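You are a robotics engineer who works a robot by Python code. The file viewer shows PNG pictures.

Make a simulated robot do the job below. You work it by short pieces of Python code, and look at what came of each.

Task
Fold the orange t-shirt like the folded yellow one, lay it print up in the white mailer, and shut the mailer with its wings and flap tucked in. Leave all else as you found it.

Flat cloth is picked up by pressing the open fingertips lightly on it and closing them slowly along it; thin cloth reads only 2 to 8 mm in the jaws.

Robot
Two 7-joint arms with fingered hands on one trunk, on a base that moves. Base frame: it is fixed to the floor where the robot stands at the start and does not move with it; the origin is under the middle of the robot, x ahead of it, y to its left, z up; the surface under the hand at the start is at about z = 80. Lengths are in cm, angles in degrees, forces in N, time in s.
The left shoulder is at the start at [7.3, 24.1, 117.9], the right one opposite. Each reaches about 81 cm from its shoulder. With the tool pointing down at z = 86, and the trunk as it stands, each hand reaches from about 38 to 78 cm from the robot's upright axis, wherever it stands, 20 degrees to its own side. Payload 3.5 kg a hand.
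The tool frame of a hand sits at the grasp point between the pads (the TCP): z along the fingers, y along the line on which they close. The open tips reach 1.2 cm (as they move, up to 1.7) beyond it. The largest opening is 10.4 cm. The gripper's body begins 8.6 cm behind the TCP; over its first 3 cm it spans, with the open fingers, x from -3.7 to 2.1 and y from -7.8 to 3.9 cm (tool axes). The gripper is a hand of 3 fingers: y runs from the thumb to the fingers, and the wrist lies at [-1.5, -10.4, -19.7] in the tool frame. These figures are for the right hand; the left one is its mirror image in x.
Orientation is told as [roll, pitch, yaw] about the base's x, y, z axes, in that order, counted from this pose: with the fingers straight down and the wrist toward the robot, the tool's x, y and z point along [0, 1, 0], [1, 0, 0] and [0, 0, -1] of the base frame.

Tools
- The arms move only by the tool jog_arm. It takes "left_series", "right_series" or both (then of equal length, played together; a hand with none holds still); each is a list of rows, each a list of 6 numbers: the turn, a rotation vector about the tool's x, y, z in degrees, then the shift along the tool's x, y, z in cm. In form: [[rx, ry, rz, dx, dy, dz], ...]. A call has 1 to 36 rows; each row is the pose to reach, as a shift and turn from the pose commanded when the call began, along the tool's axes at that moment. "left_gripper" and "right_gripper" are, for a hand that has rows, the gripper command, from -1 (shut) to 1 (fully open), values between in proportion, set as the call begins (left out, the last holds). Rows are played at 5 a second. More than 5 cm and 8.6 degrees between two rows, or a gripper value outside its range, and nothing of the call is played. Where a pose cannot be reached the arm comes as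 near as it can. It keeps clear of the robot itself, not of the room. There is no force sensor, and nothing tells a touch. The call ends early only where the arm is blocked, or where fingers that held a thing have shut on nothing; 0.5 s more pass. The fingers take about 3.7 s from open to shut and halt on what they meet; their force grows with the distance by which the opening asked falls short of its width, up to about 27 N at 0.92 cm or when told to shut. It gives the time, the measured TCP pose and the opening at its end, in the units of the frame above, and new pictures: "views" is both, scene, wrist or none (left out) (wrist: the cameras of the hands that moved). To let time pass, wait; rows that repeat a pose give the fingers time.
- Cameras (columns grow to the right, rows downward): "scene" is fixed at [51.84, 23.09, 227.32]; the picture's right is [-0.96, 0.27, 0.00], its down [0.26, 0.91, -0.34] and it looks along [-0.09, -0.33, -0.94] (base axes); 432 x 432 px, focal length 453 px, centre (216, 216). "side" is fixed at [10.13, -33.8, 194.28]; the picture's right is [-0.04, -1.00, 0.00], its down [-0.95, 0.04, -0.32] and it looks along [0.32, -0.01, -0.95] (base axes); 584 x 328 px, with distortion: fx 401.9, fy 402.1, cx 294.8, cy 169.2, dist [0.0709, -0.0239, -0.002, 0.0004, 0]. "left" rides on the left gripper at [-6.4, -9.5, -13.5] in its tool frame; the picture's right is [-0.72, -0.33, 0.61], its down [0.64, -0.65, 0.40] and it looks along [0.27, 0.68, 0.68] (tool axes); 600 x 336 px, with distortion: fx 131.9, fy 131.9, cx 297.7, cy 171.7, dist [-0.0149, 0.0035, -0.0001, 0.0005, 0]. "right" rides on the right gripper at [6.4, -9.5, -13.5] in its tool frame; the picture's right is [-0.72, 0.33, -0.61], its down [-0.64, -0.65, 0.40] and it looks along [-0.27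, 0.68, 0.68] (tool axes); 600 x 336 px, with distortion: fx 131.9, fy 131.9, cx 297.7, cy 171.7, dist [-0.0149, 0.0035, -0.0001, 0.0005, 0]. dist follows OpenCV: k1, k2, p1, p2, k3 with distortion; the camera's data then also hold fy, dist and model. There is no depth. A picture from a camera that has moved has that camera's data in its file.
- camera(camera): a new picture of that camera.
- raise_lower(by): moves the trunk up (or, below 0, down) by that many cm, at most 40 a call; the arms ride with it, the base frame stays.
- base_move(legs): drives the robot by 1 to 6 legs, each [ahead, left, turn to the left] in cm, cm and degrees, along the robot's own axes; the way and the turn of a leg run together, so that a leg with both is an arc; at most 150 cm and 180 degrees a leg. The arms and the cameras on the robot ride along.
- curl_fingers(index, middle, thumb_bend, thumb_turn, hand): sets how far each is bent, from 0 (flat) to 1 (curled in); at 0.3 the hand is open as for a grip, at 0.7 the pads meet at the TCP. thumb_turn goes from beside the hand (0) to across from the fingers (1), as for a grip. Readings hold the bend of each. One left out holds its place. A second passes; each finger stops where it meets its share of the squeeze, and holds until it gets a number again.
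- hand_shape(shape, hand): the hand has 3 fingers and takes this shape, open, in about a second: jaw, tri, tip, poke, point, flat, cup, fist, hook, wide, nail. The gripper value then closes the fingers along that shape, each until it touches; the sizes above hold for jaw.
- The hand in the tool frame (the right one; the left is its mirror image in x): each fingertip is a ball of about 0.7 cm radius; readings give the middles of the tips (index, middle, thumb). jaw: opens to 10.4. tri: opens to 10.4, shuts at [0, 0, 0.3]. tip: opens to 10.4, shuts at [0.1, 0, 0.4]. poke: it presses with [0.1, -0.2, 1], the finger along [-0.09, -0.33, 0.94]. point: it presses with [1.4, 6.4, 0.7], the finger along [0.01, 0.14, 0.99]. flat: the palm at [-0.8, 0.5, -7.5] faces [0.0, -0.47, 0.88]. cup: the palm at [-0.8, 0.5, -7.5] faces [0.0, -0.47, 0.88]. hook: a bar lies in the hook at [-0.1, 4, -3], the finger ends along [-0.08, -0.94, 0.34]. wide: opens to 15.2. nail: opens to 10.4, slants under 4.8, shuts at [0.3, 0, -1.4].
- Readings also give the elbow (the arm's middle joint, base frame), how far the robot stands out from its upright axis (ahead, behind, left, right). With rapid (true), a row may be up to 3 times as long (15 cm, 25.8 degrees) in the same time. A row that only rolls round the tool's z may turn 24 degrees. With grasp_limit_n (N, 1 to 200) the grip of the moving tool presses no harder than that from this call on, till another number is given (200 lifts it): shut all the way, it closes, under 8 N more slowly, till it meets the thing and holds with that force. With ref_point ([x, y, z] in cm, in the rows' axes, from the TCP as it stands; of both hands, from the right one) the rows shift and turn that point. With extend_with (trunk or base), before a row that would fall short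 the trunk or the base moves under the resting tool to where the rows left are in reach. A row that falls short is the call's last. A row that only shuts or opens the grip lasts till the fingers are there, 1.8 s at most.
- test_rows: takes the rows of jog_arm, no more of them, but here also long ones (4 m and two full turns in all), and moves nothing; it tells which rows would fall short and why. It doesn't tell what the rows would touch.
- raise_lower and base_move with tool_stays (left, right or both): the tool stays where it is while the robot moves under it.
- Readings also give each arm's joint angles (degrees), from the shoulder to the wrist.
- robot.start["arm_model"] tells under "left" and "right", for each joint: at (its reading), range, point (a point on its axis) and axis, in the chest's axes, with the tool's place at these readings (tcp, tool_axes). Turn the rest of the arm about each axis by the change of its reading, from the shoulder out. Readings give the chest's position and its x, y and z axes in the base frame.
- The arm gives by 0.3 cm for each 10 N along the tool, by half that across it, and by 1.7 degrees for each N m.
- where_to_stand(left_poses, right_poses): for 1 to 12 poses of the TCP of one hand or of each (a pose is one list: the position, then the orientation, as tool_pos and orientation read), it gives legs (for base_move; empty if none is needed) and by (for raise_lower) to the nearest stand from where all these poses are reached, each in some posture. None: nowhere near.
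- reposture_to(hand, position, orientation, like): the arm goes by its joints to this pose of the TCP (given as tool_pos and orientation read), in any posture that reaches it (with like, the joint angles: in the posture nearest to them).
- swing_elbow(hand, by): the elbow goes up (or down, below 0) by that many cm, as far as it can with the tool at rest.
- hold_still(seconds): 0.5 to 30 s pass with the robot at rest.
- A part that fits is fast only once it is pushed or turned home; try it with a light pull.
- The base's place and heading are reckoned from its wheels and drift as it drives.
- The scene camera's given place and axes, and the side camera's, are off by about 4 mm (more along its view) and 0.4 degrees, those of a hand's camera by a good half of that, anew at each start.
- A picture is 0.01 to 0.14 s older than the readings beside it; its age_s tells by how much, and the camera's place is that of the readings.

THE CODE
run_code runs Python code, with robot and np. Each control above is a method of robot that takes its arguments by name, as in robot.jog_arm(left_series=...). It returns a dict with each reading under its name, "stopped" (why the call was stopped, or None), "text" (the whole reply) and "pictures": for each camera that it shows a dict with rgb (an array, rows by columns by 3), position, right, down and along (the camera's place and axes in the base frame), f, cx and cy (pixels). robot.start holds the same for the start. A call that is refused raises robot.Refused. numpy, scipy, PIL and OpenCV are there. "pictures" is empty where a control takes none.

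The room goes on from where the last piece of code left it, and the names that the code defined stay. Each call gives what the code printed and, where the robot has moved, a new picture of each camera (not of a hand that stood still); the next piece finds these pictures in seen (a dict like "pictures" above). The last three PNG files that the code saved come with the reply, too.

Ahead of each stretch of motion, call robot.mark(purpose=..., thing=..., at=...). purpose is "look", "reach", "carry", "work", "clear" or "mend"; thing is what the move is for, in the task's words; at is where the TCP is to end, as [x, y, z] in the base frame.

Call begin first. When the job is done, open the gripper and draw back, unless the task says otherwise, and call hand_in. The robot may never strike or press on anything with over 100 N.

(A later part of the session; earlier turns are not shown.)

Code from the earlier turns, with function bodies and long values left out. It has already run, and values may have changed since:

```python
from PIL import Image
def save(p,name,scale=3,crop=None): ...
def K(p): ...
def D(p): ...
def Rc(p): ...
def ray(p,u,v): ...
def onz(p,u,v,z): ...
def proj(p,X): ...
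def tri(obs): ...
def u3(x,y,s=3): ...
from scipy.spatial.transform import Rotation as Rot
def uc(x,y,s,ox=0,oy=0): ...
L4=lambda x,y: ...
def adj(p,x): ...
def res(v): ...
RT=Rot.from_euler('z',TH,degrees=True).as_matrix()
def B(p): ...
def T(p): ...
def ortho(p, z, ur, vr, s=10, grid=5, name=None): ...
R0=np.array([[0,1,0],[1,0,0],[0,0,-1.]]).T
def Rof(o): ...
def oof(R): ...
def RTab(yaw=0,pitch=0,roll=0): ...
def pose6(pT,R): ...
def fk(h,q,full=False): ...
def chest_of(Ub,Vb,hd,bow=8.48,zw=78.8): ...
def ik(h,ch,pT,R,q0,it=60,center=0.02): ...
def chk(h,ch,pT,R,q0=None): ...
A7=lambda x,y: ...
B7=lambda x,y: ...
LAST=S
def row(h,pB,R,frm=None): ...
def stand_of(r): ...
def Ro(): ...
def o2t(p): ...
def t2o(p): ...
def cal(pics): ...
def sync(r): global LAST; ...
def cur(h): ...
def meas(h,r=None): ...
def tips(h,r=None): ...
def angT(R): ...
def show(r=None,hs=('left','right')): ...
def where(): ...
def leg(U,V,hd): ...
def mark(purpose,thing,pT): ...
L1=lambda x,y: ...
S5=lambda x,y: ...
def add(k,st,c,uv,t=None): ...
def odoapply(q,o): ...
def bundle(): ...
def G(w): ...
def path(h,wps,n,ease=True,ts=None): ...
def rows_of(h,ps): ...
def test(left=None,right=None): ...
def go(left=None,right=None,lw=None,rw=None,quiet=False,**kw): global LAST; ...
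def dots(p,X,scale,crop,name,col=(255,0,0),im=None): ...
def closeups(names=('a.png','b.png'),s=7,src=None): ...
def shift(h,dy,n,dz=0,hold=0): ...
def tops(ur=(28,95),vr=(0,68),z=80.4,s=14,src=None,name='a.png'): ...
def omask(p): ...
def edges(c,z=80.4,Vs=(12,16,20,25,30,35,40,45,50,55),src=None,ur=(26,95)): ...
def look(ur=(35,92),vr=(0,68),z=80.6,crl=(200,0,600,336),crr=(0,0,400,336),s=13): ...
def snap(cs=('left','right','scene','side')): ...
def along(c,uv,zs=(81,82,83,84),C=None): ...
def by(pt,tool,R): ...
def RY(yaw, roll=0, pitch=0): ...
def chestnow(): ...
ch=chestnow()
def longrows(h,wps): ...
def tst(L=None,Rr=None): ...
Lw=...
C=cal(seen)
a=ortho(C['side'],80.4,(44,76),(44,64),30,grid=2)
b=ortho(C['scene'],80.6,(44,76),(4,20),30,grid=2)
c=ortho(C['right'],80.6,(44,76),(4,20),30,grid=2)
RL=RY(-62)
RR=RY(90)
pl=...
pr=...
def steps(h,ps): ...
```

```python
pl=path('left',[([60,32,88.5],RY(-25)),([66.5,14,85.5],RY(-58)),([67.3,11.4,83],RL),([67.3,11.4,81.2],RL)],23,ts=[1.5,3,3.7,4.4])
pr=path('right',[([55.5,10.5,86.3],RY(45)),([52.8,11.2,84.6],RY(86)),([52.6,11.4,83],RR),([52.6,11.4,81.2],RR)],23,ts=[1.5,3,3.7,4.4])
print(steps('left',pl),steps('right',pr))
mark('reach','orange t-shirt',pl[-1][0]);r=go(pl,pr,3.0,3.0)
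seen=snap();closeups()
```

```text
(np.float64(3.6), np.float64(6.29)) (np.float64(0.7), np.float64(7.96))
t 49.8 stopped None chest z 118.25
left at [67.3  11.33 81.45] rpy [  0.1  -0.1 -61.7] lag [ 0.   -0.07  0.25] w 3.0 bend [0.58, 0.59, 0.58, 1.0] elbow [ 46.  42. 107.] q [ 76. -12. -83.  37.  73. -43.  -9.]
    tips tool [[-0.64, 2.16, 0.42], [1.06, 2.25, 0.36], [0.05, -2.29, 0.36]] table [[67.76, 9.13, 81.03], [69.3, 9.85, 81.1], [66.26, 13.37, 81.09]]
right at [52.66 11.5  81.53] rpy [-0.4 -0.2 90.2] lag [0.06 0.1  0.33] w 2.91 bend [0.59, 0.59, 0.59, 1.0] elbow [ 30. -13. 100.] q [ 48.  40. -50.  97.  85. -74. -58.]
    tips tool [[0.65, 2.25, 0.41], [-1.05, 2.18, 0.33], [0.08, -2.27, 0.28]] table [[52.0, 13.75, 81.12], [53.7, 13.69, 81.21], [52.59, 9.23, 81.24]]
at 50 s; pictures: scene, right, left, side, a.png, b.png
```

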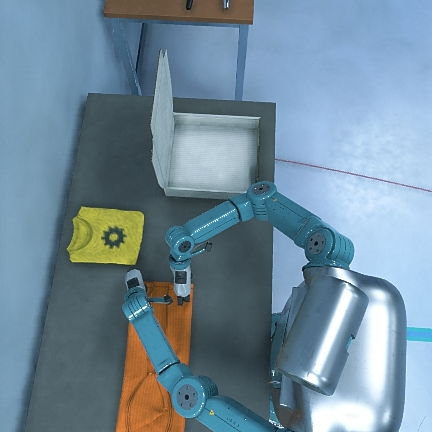

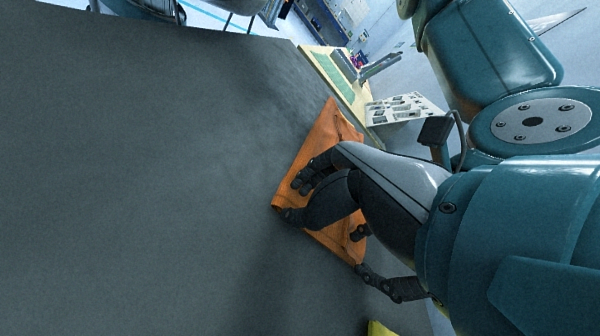

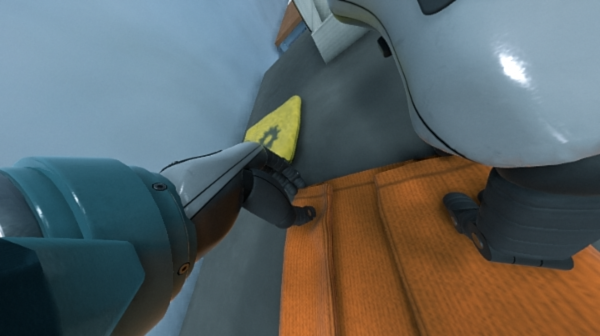

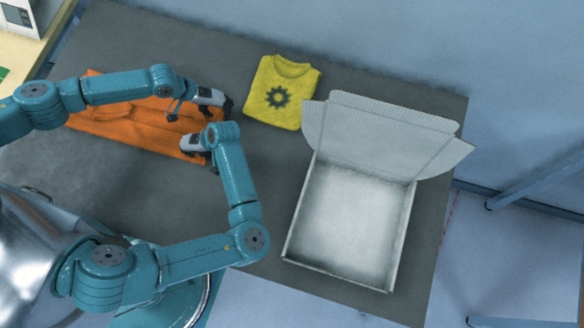

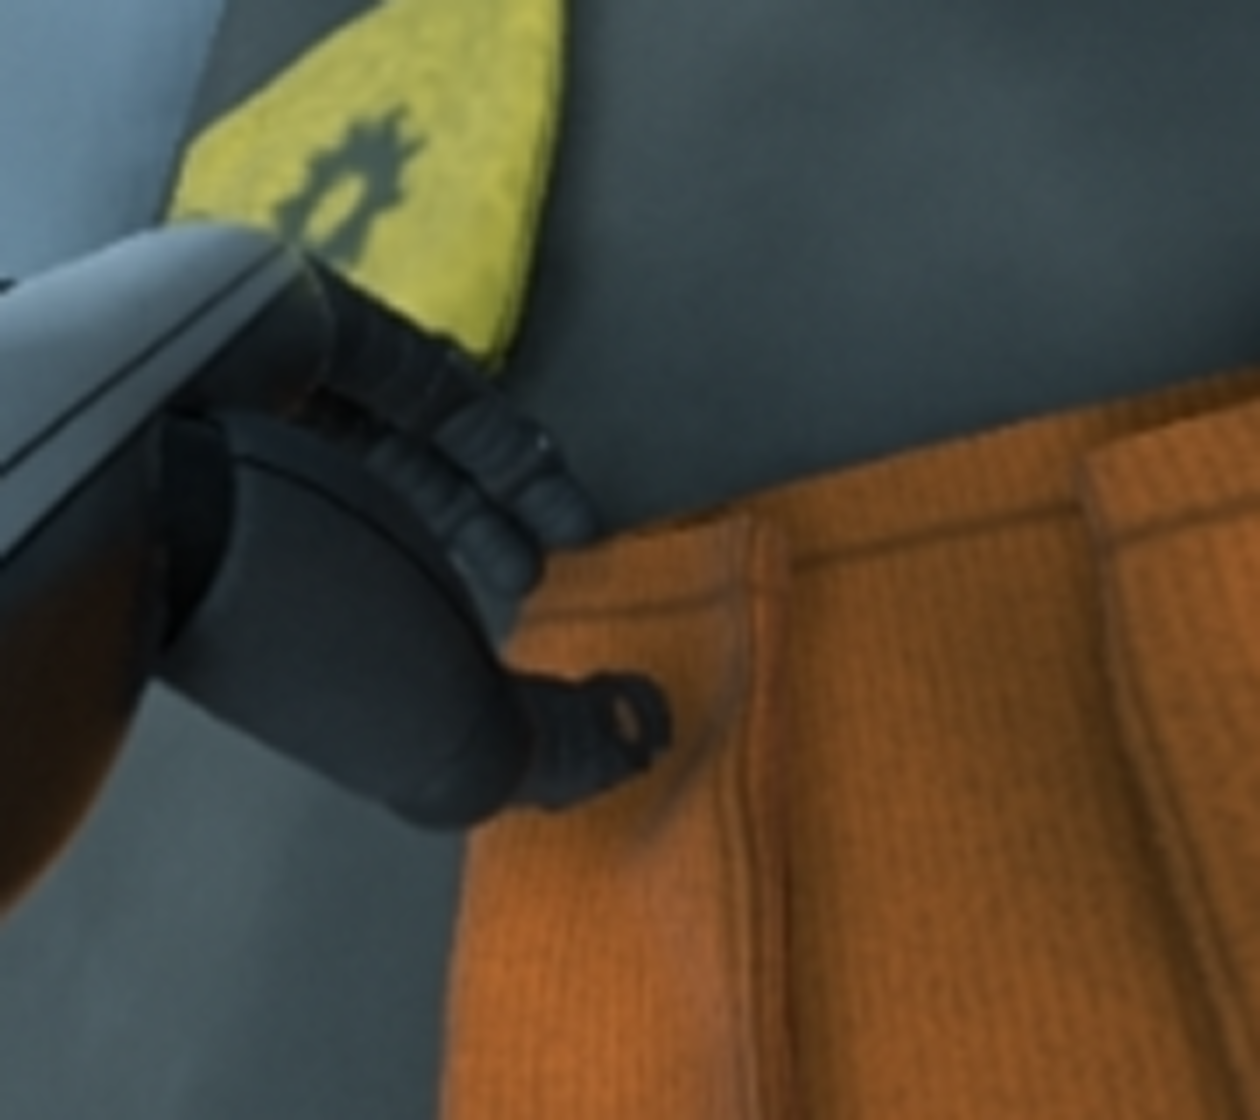

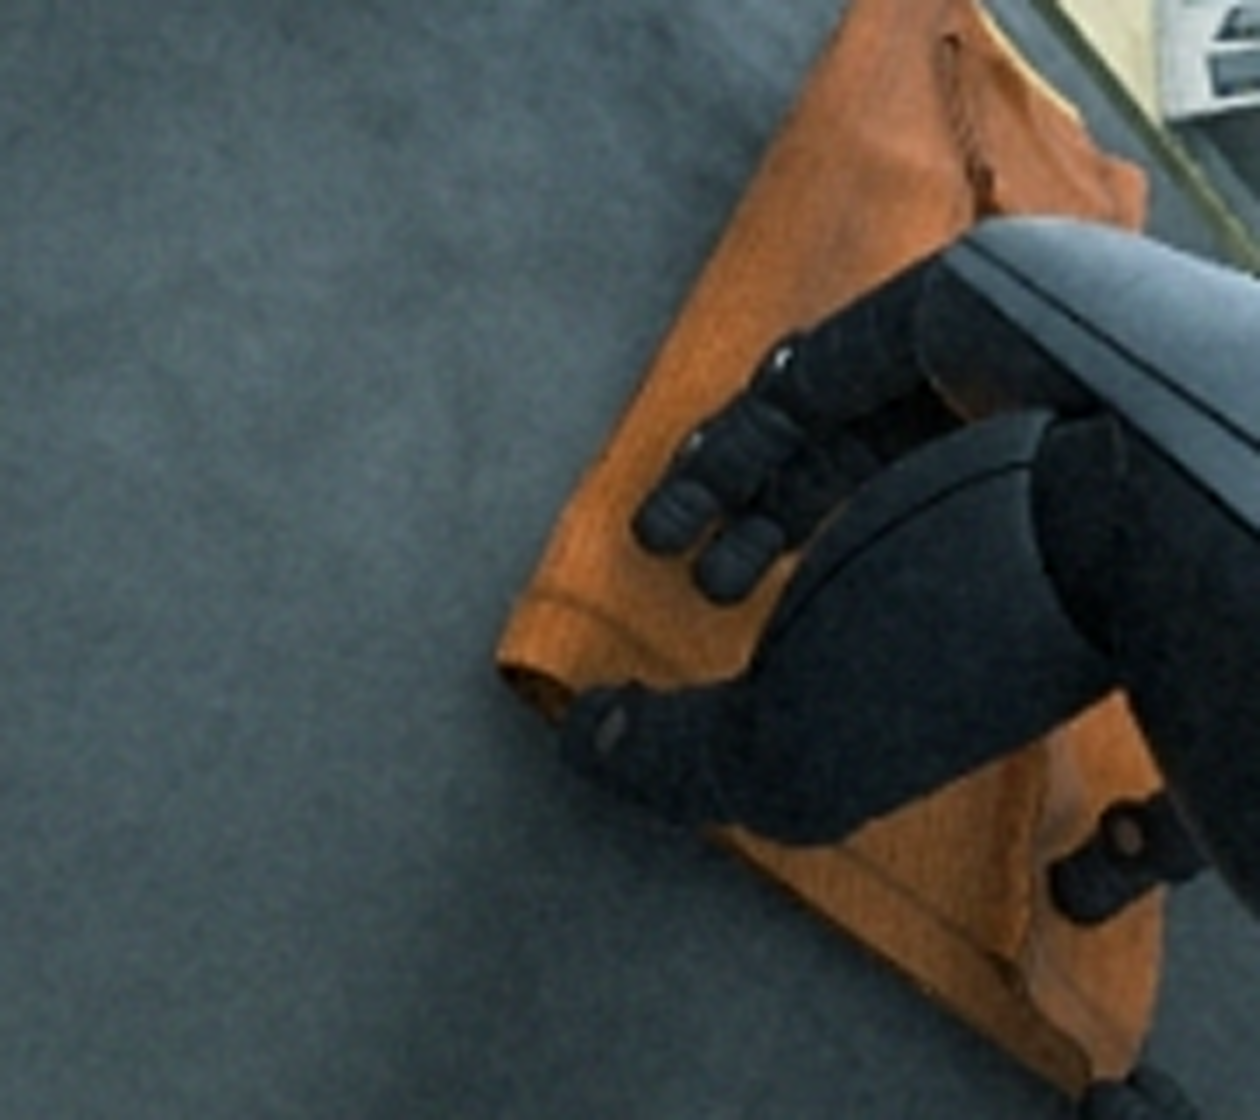

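```python
r=go(shift('left',-1.2,4,0.05,3),shift('right',1.2,4,0.1,3),0,0)
pl=path('left',[([66.9,14.6,85],RY(-66)),([67.1,18.5,89.5],RY(-72,-2))],7)
pr=path('right',[([52.6,14.7,85],RY(90)),([52.6,18.6,89.5],RY(88))],7)
mark('work','orange t-shirt',[67.3,52.5,84.5]);r=go(pl,pr)
seen=snap();save(seen['left'],'a.png',3.5,(200,60,600,336));save(seen['right'],'b.png',5,(200,60,460,336));save(seen['side'],'c.png',7,(50,40,260,200))
```

```text
t 51.7 stopped None chest z 118.24
left at [66.79 12.42 81.54] rpy [  0.1  -0.1 -61.8] lag [ 0.06 -0.04  0.29] w 0.0 bend [0.69, 0.71, 0.7, 1.0] elbow [ 47.  44. 107.] q [ 76.  -7. -84.  45.  70. -43.  -4.]
    tips tool [[-0.72, 0.39, 0.4], [1.44, 0.23, 0.4], [0.02, -1.02, 0.45]] table [[66.34, 11.74, 81.14], [68.17, 12.9, 81.14], [66.33, 13.33, 81.09]]
right at [52.66 12.72 81.61] rpy [-0.4 -0.1 90.2] lag [0.06 0.12 0.31] w 0.0 bend [0.7, 0.7, 0.7, 1.0] elbow [ 30. -13. 100.] q [ 48.  39. -51.  98.  84. -74. -56.]
    tips tool [[0.69, 0.49, 0.38], [-1.1, 0.5, 0.39], [-0.04, -1.21, 0.36]] table [[51.97, 13.21, 81.23], [53.76, 13.22, 81.23], [52.7, 11.51, 81.25]]
t 53.9 stopped None chest z 118.21
left at [67.12 18.5  89.51] rpy [ -0.6  -1.9 -72.1] lag [0.02 0.   0.01] w 0.0 bend [0.69, 0.71, 0.7, 1.0] elbow [ 50.  53. 110.] q [ 82.   9. -79.  65.  81. -52. -14.]
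    tips tool [[-0.7, 0.37, 0.45], [0.88, 0.44, 0.42], [0.02, -1.02, 0.45]] table [[66.57, 17.92, 89.08], [68.09, 18.34, 89.1], [66.83, 19.46, 89.03]]
right at [52.6  18.56 89.57] rpy [-0.2  0.2 88.1] lag [ 0.   -0.04  0.07] w 0.0 bend [0.7, 0.7, 0.69, 1.0] elbow [ 34. -10. 102.] q [ 57.  33. -51. 106.  81. -80. -37.]
    tips tool [[0.57, 0.46, 0.34], [-1.1, 0.5, 0.39], [-0.14, -1.05, 0.36]] table [[52.05, 19.04, 89.23], [53.72, 19.02, 89.18], [52.71, 17.5, 89.21]]
at 54 s; pictures: scene, right, left, side, a.png, b.png, c.png
```

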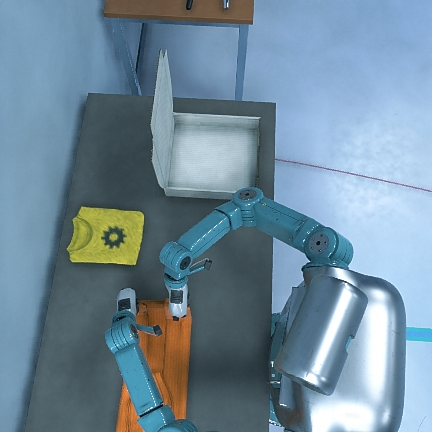

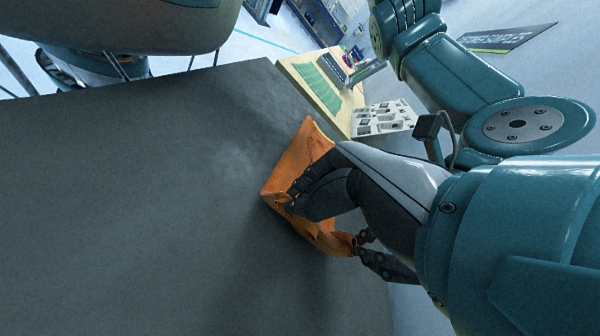

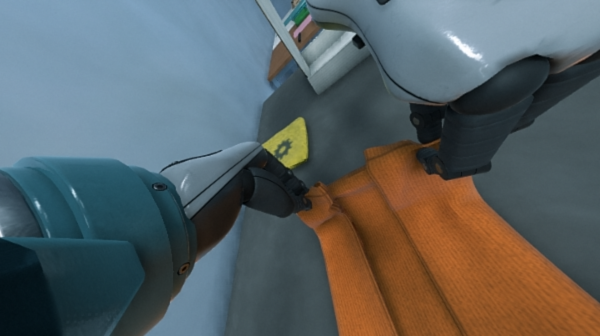

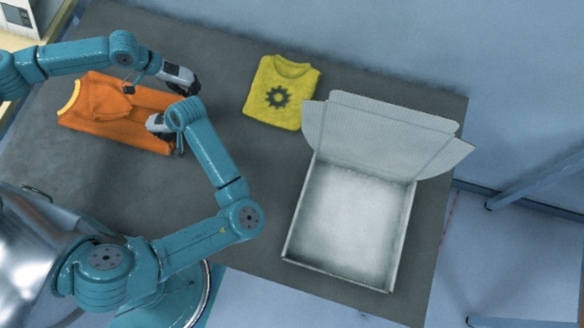

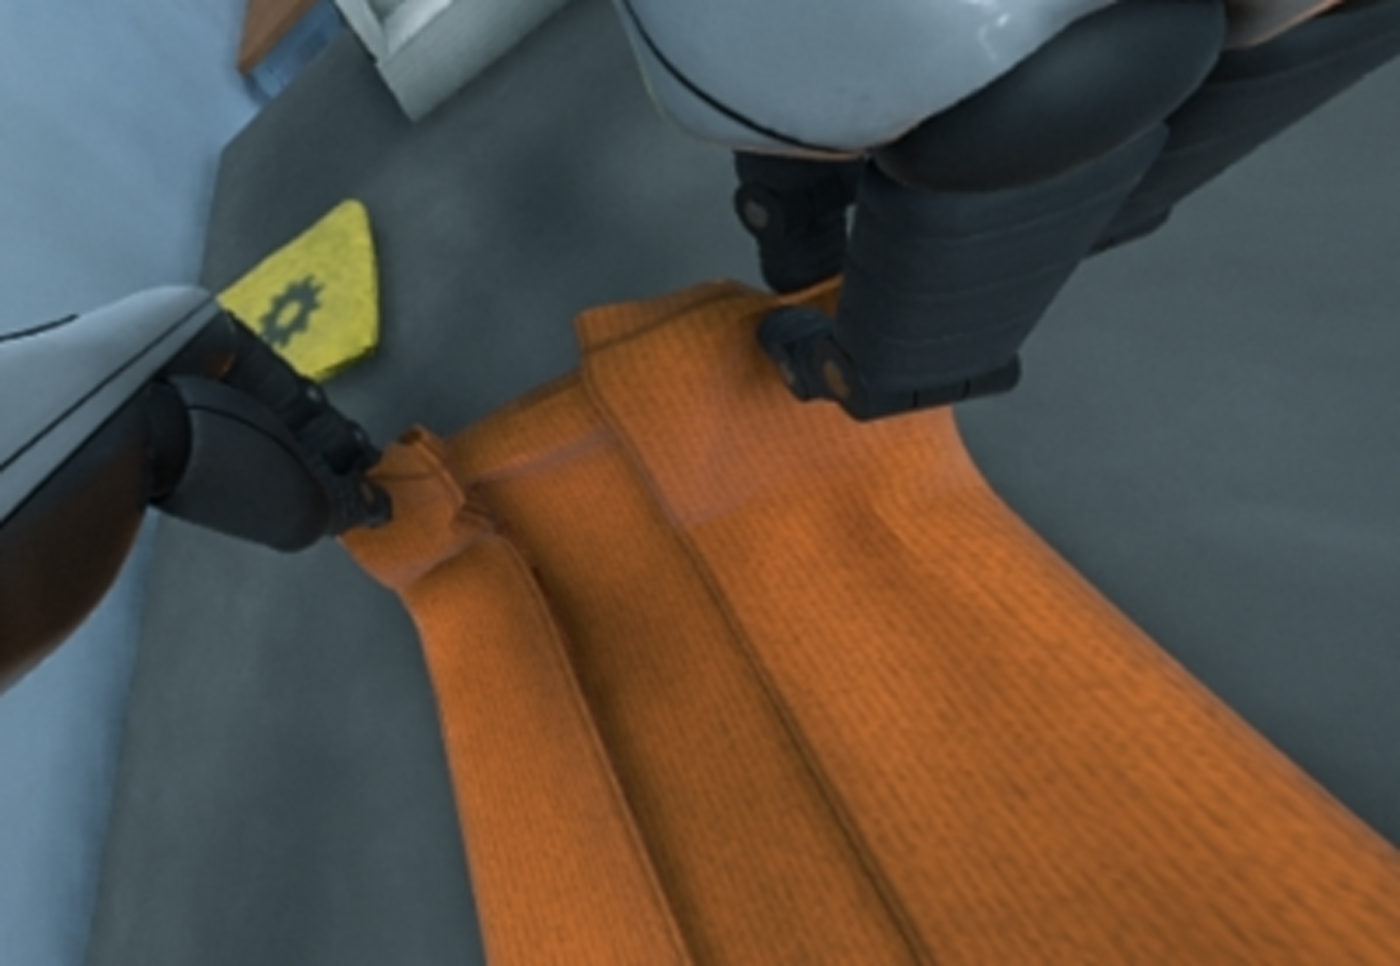

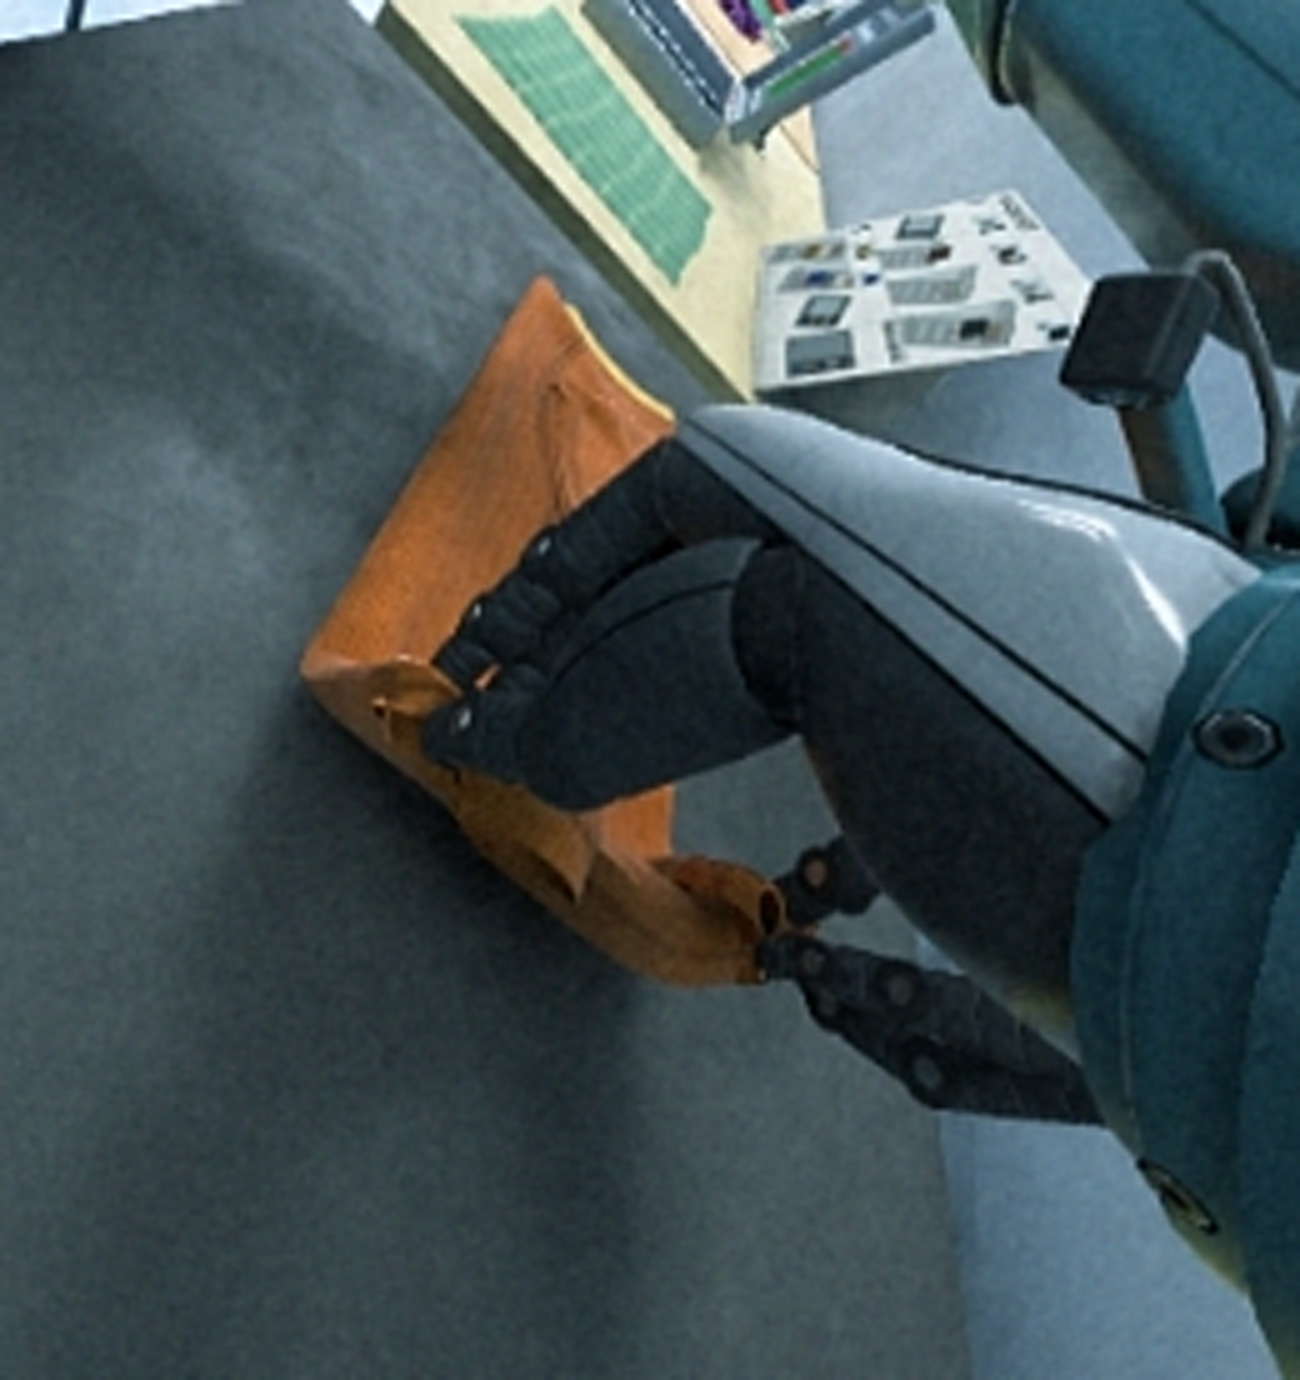

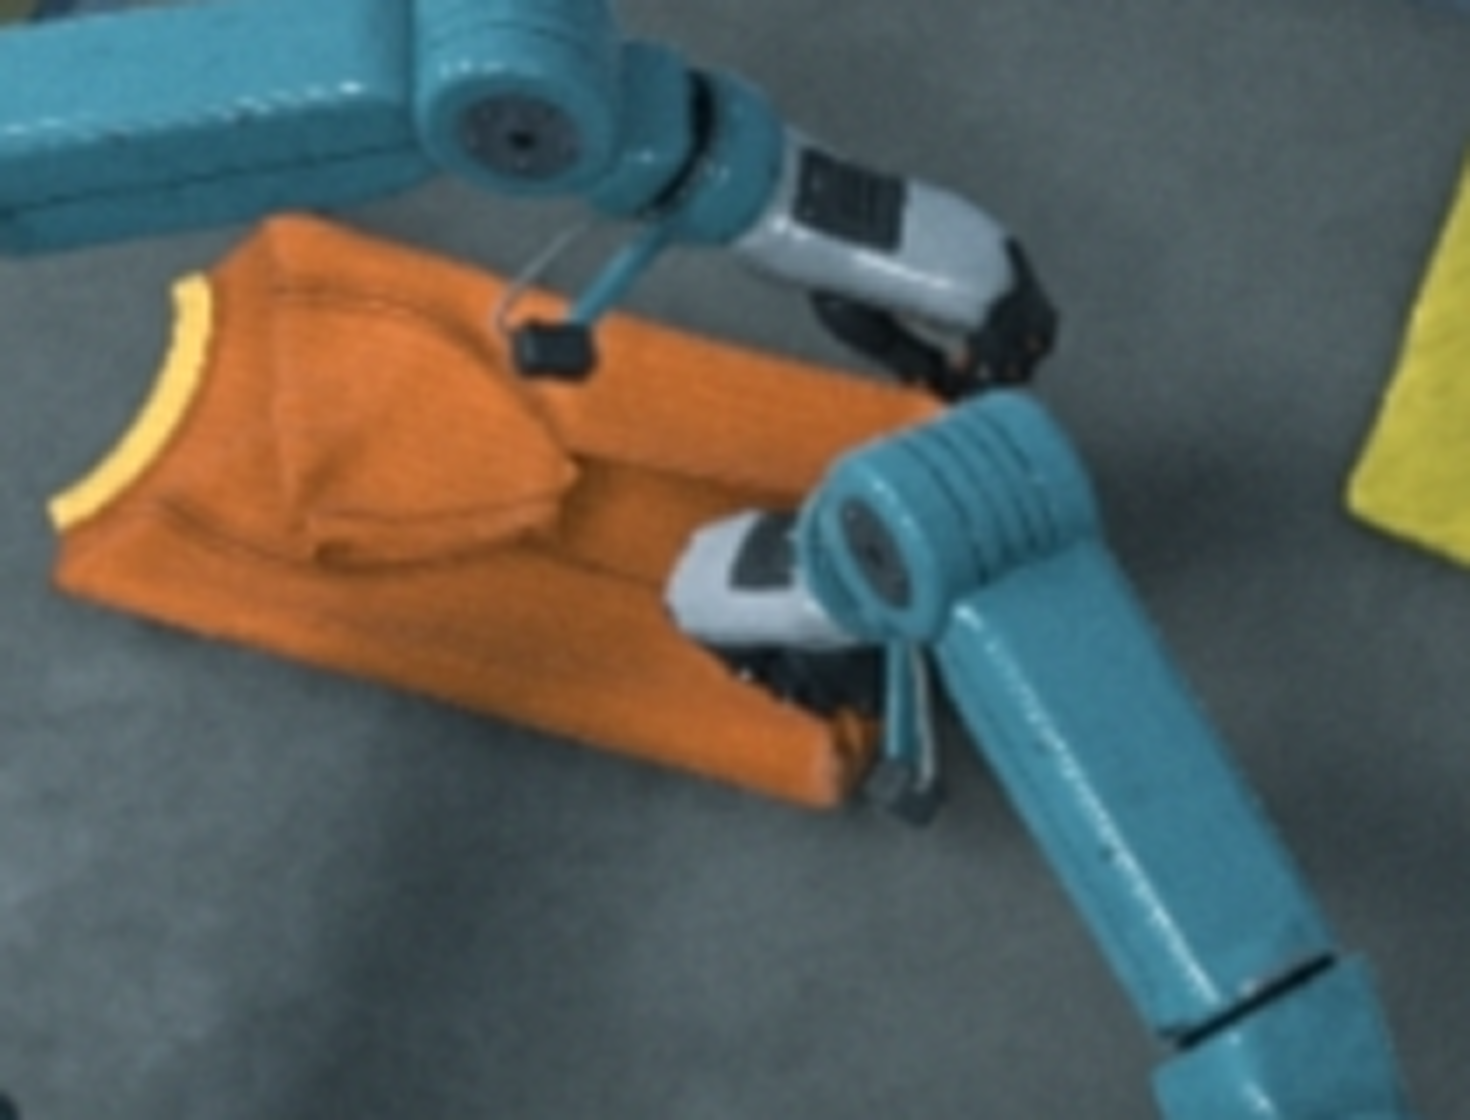

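```python
print([T(onz(cal(seen)['side'],*uc(*uv,7,50,40),80.4)) for uv in((172,287),(48,510),(52,578),(285,212))])
pl=path('left',[([67.2,25,96],RY(-80,-5)),([67.3,33.5,100],RY(-88,-9)),([67.3,42,96.8],RY(-94,-13)),([67.3,48.5,90.5],RY(-98,-17)),([67.3,52,85],RY(-100,-20))],20)
pr=path('right',[([52.6,25,96],RY(86)),([52.6,33.5,100],RY(83)),([52.6,42,96.8],RY(80)),([52.6,48.5,90.5],RY(78)),([52.6,52,85],RY(76))],20)
print(steps('left',pl),steps('right',pr))
if test(pl,pr):
    r=go(pl,pr)
    seen=snap();save(seen['left'],'a.png',3.5,(200,0,600,336));save(seen['right'],'b.png',3.5,(50,60,460,336));tops(ur=(42,80),vr=(20,66),s=18,z=81.2,name='c.png')
```

```text
[array([65.19, 59.02, 80.4 ]), array([53.44, 59.01, 80.4 ]), array([50.53, 57.31, 80.4 ]), array([70.29, 55.99, 80.4 ])]
(np.float64(2.83), np.float64(2.51)) (np.float64(2.82), np.float64(0.94))
['every row is in reach']
t 58.5 stopped None chest z 118.22
left at [67.3  51.99 84.97] rpy [   3.9  -19.7 -100.8] lag [-0.   -0.01 -0.03] w 0.0 bend [0.69, 0.71, 0.7, 1.0] elbow [ 43.  70. 106.] q [  64.   41.  -55.   49.  121.  -84. -101.]
    tips tool [[-0.64, 0.42, 0.46], [0.92, 0.27, 0.43], [0.02, -1.02, 0.45]] table [[66.59, 51.55, 84.64], [68.16, 51.44, 84.72], [67.5, 52.78, 84.2]]
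right at [52.65 52.03 84.96] rpy [ 0.2 -0.2 76.2] lag [ 0.05  0.03 -0.04] w 0.0 bend [0.7, 0.7, 0.69, 1.0] elbow [ 42.  15. 107.] q [ 75. -18. -88.  63.  67. -51.  -2.]
    tips tool [[0.57, 0.46, 0.34], [-1.1, 0.5, 0.39], [-0.21, -1.02, 0.3]] table [[52.21, 52.61, 84.62], [53.84, 52.25, 84.57], [52.61, 50.99, 84.66]]
at 59 s; pictures: scene, right, left, side, a.png, b.png, c.png
```

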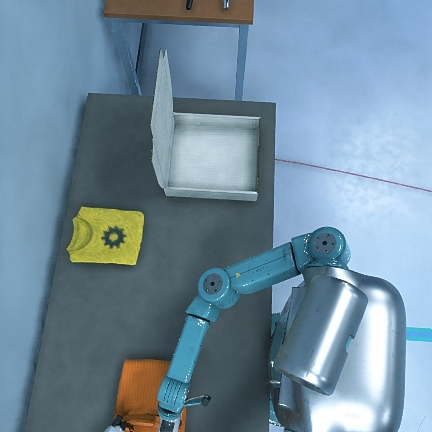

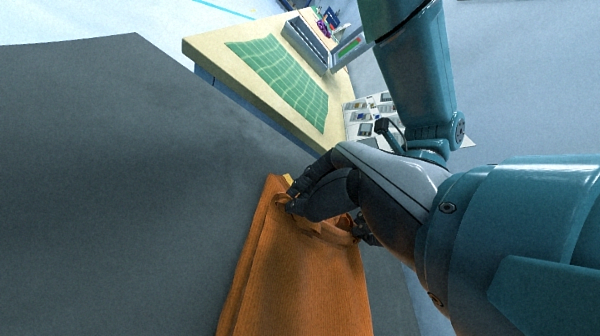

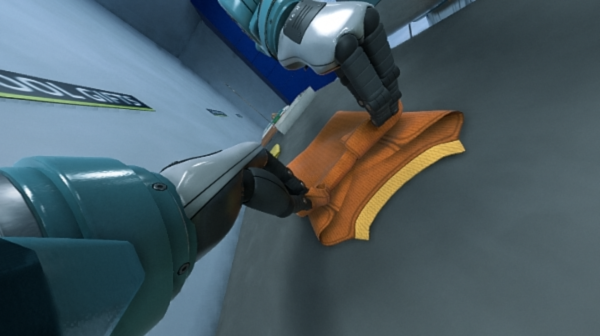

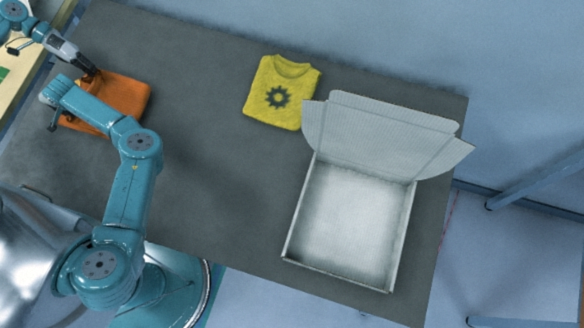

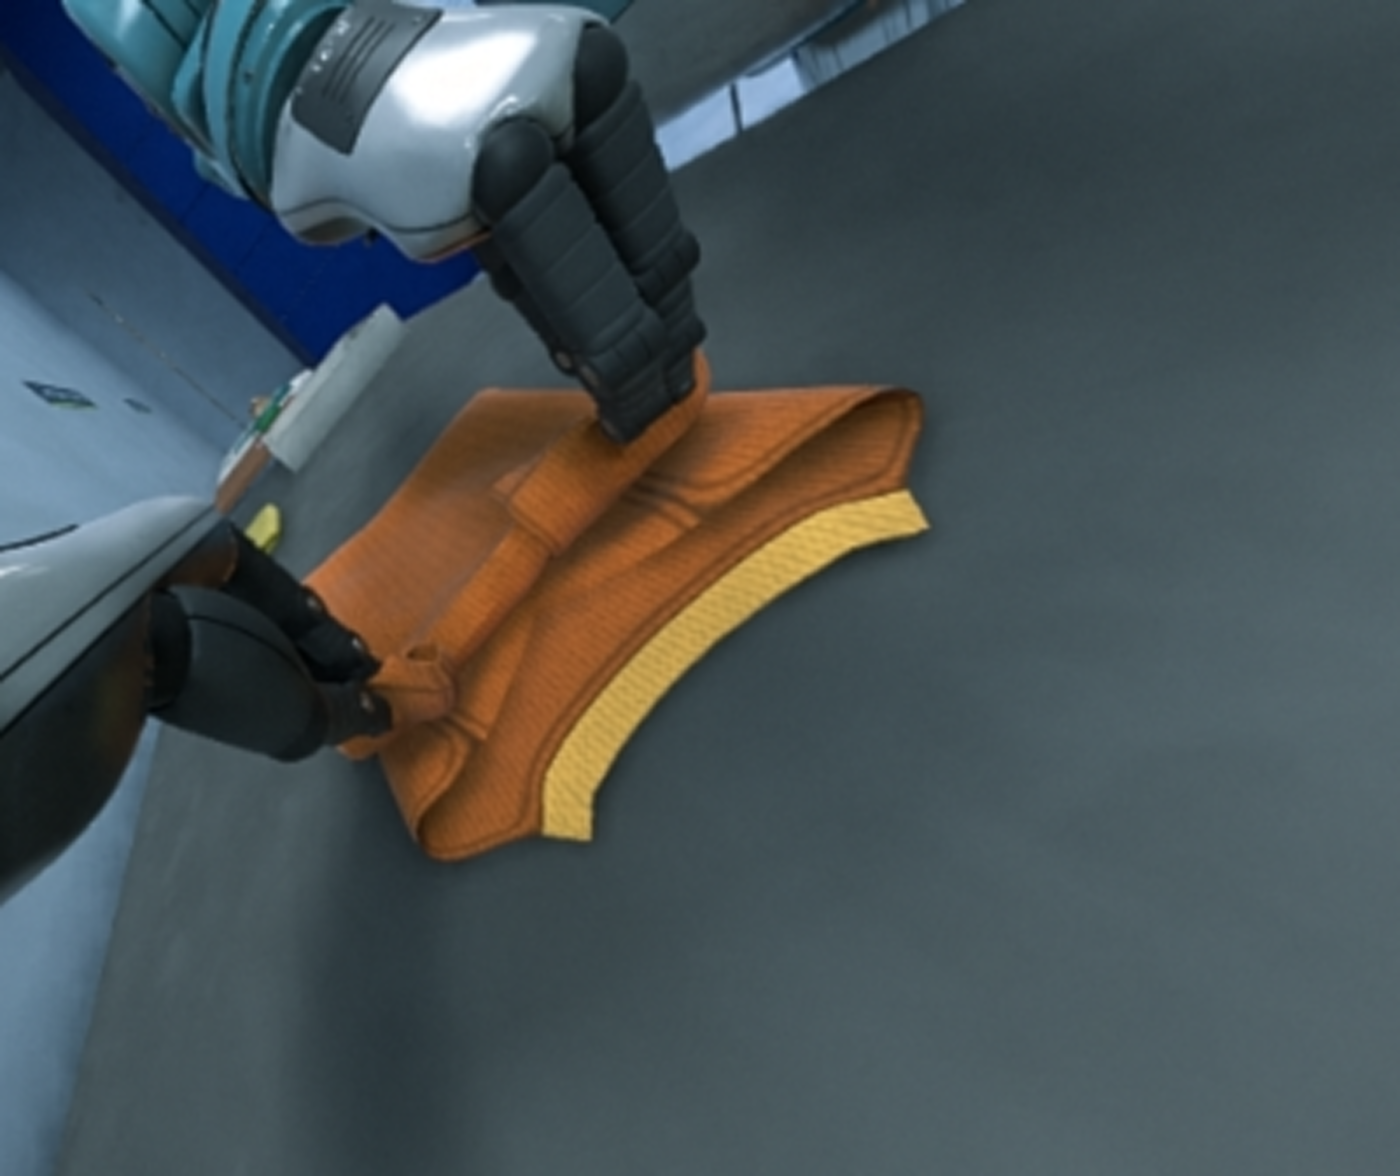

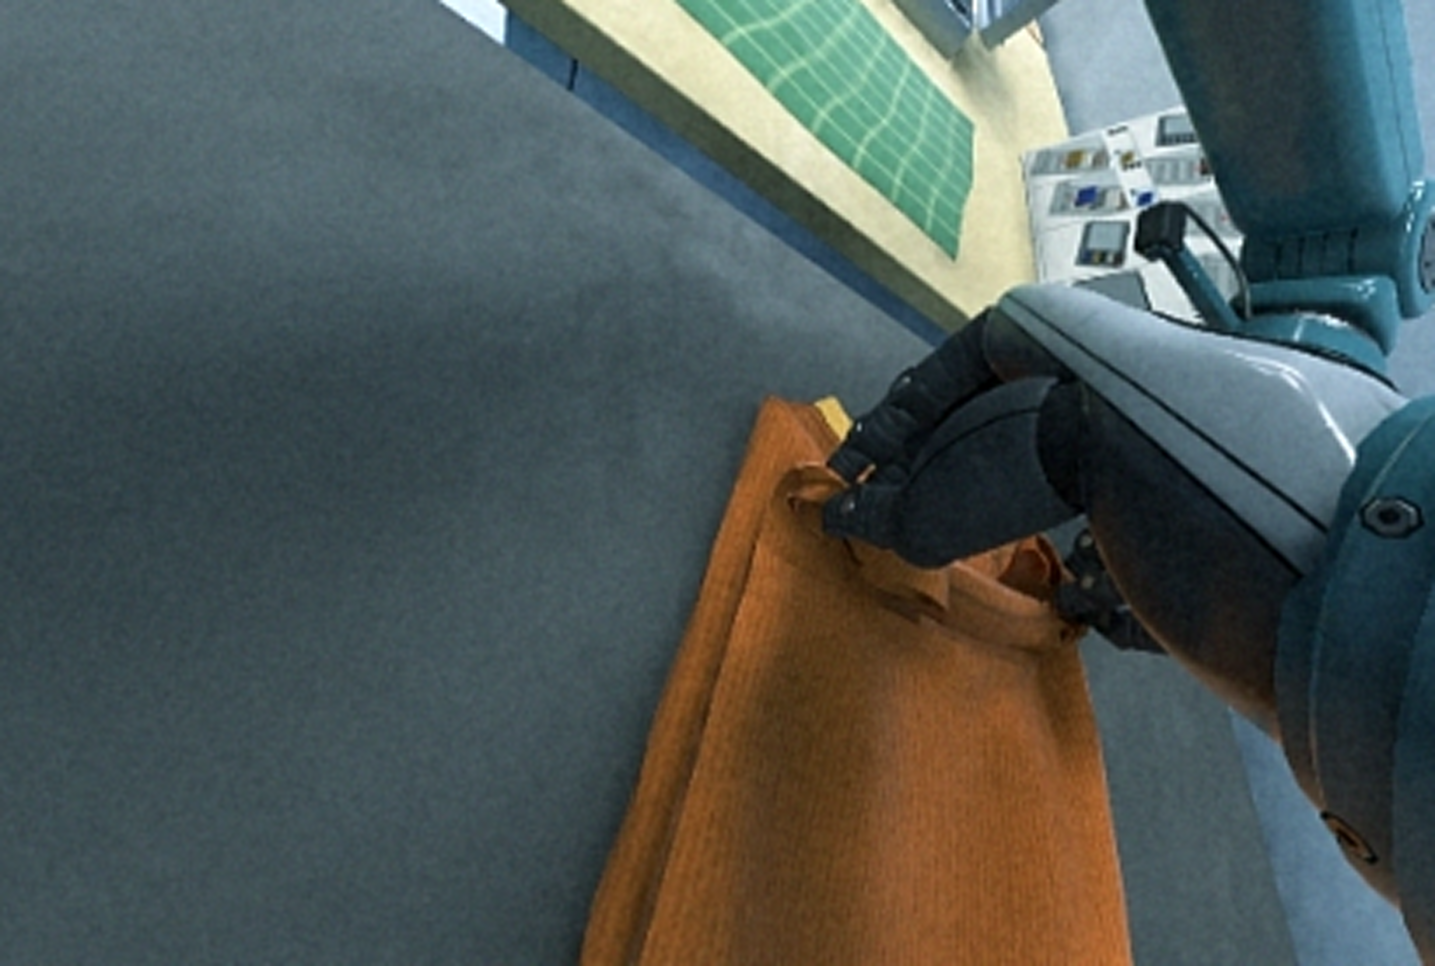

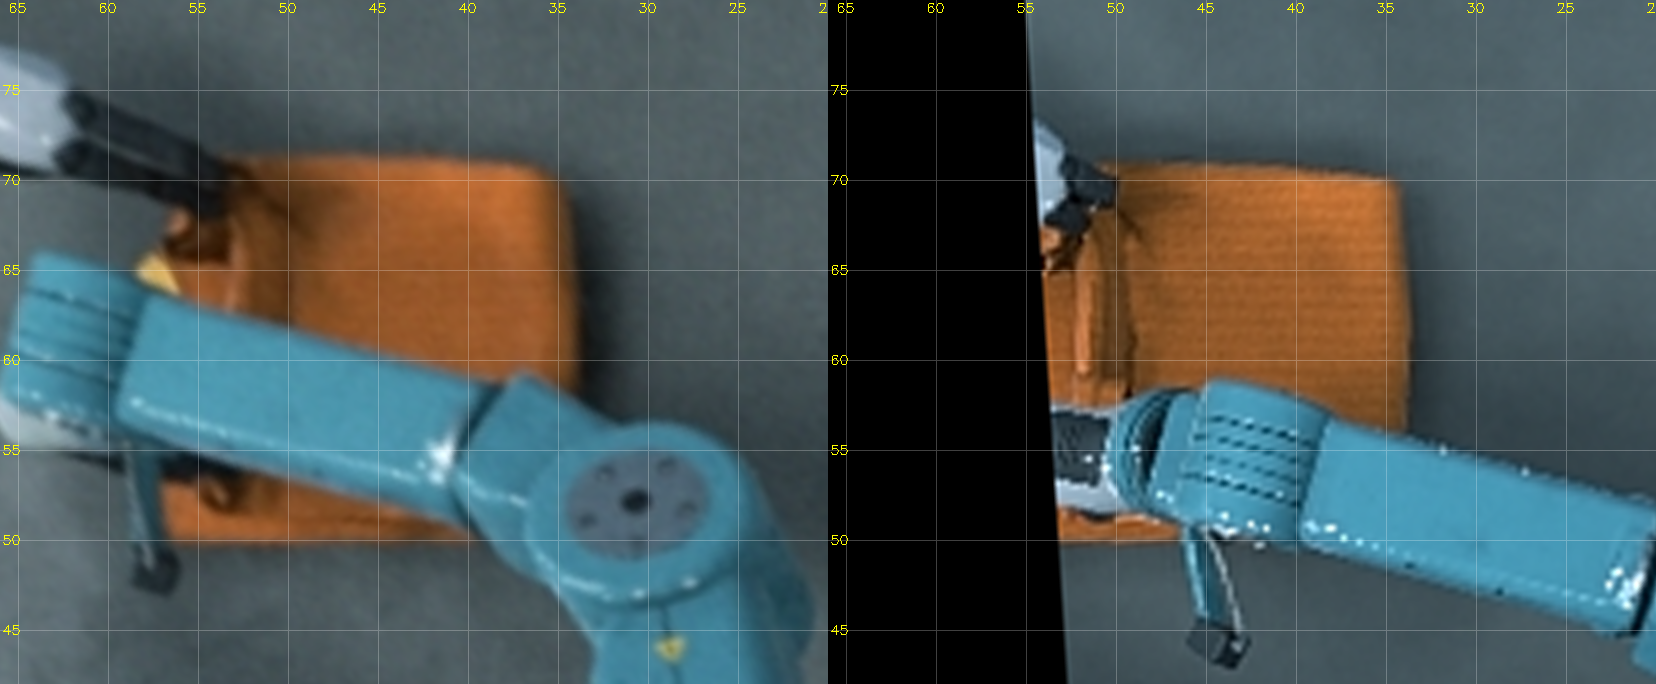

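```python
pl=path('left',[([66.6,52.7,83.9],RY(-100,-20))],4)
pr=path('right',[([52.0,52.7,83.7],RY(76))],4)
r=go(pl,pr,quiet=True)
mark('clear','orange t-shirt',[66.6,53.5,83.9])
pl=path('left',[([66.6,53.5,83.9],RY(-100,-20))],6,ease=False)
pr=path('right',[([52.0,53.3,83.7],RY(78,1))],6,ease=False)
r=go(pl,pr,3.4,3.4)
seen=snap();save(seen['left'],'a.png',6,(250,70,490,270));save(seen['right'],'b.png',7,(210,150,400,320));tops(ur=(42,80),vr=(20,66),s=18,z=82,name='c.png')
```

```text
t 61.7 stopped None chest z 118.22
left at [66.57 53.5  83.9 ] rpy [   3.9  -19.5 -100.8] lag [-0.03 -0.   -0.  ] w 3.63 bend [0.57, 0.57, 0.56, 1.0] elbow [ 43.  70. 105.] q [  62.   42.  -54.   49.  121.  -85. -103.]
    tips tool [[-0.58, 2.49, 0.29], [1.1, 2.4, 0.34], [-0.01, -2.49, 0.33]] table [[65.56, 51.19, 84.42], [67.23, 50.98, 84.45], [67.01, 55.69, 82.76]]
right at [52.04 53.27 83.73] rpy [ 0.2 -0.7 77.7] lag [ 0.04 -0.03  0.03] w 3.48 bend [0.57, 0.57, 0.57, 1.0] elbow [ 41.  17. 106.] q [ 73. -21. -88.  59.  68. -49.  -6.]
    tips tool [[0.58, 2.39, 0.4], [-1.08, 2.51, 0.42], [0.0, -2.51, 0.29]] table [[51.99, 55.74, 83.36], [53.63, 55.5, 83.34], [51.5, 50.82, 83.41]]
at 62 s; pictures: scene, right, left, side, a.png, b.png, c.png
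```

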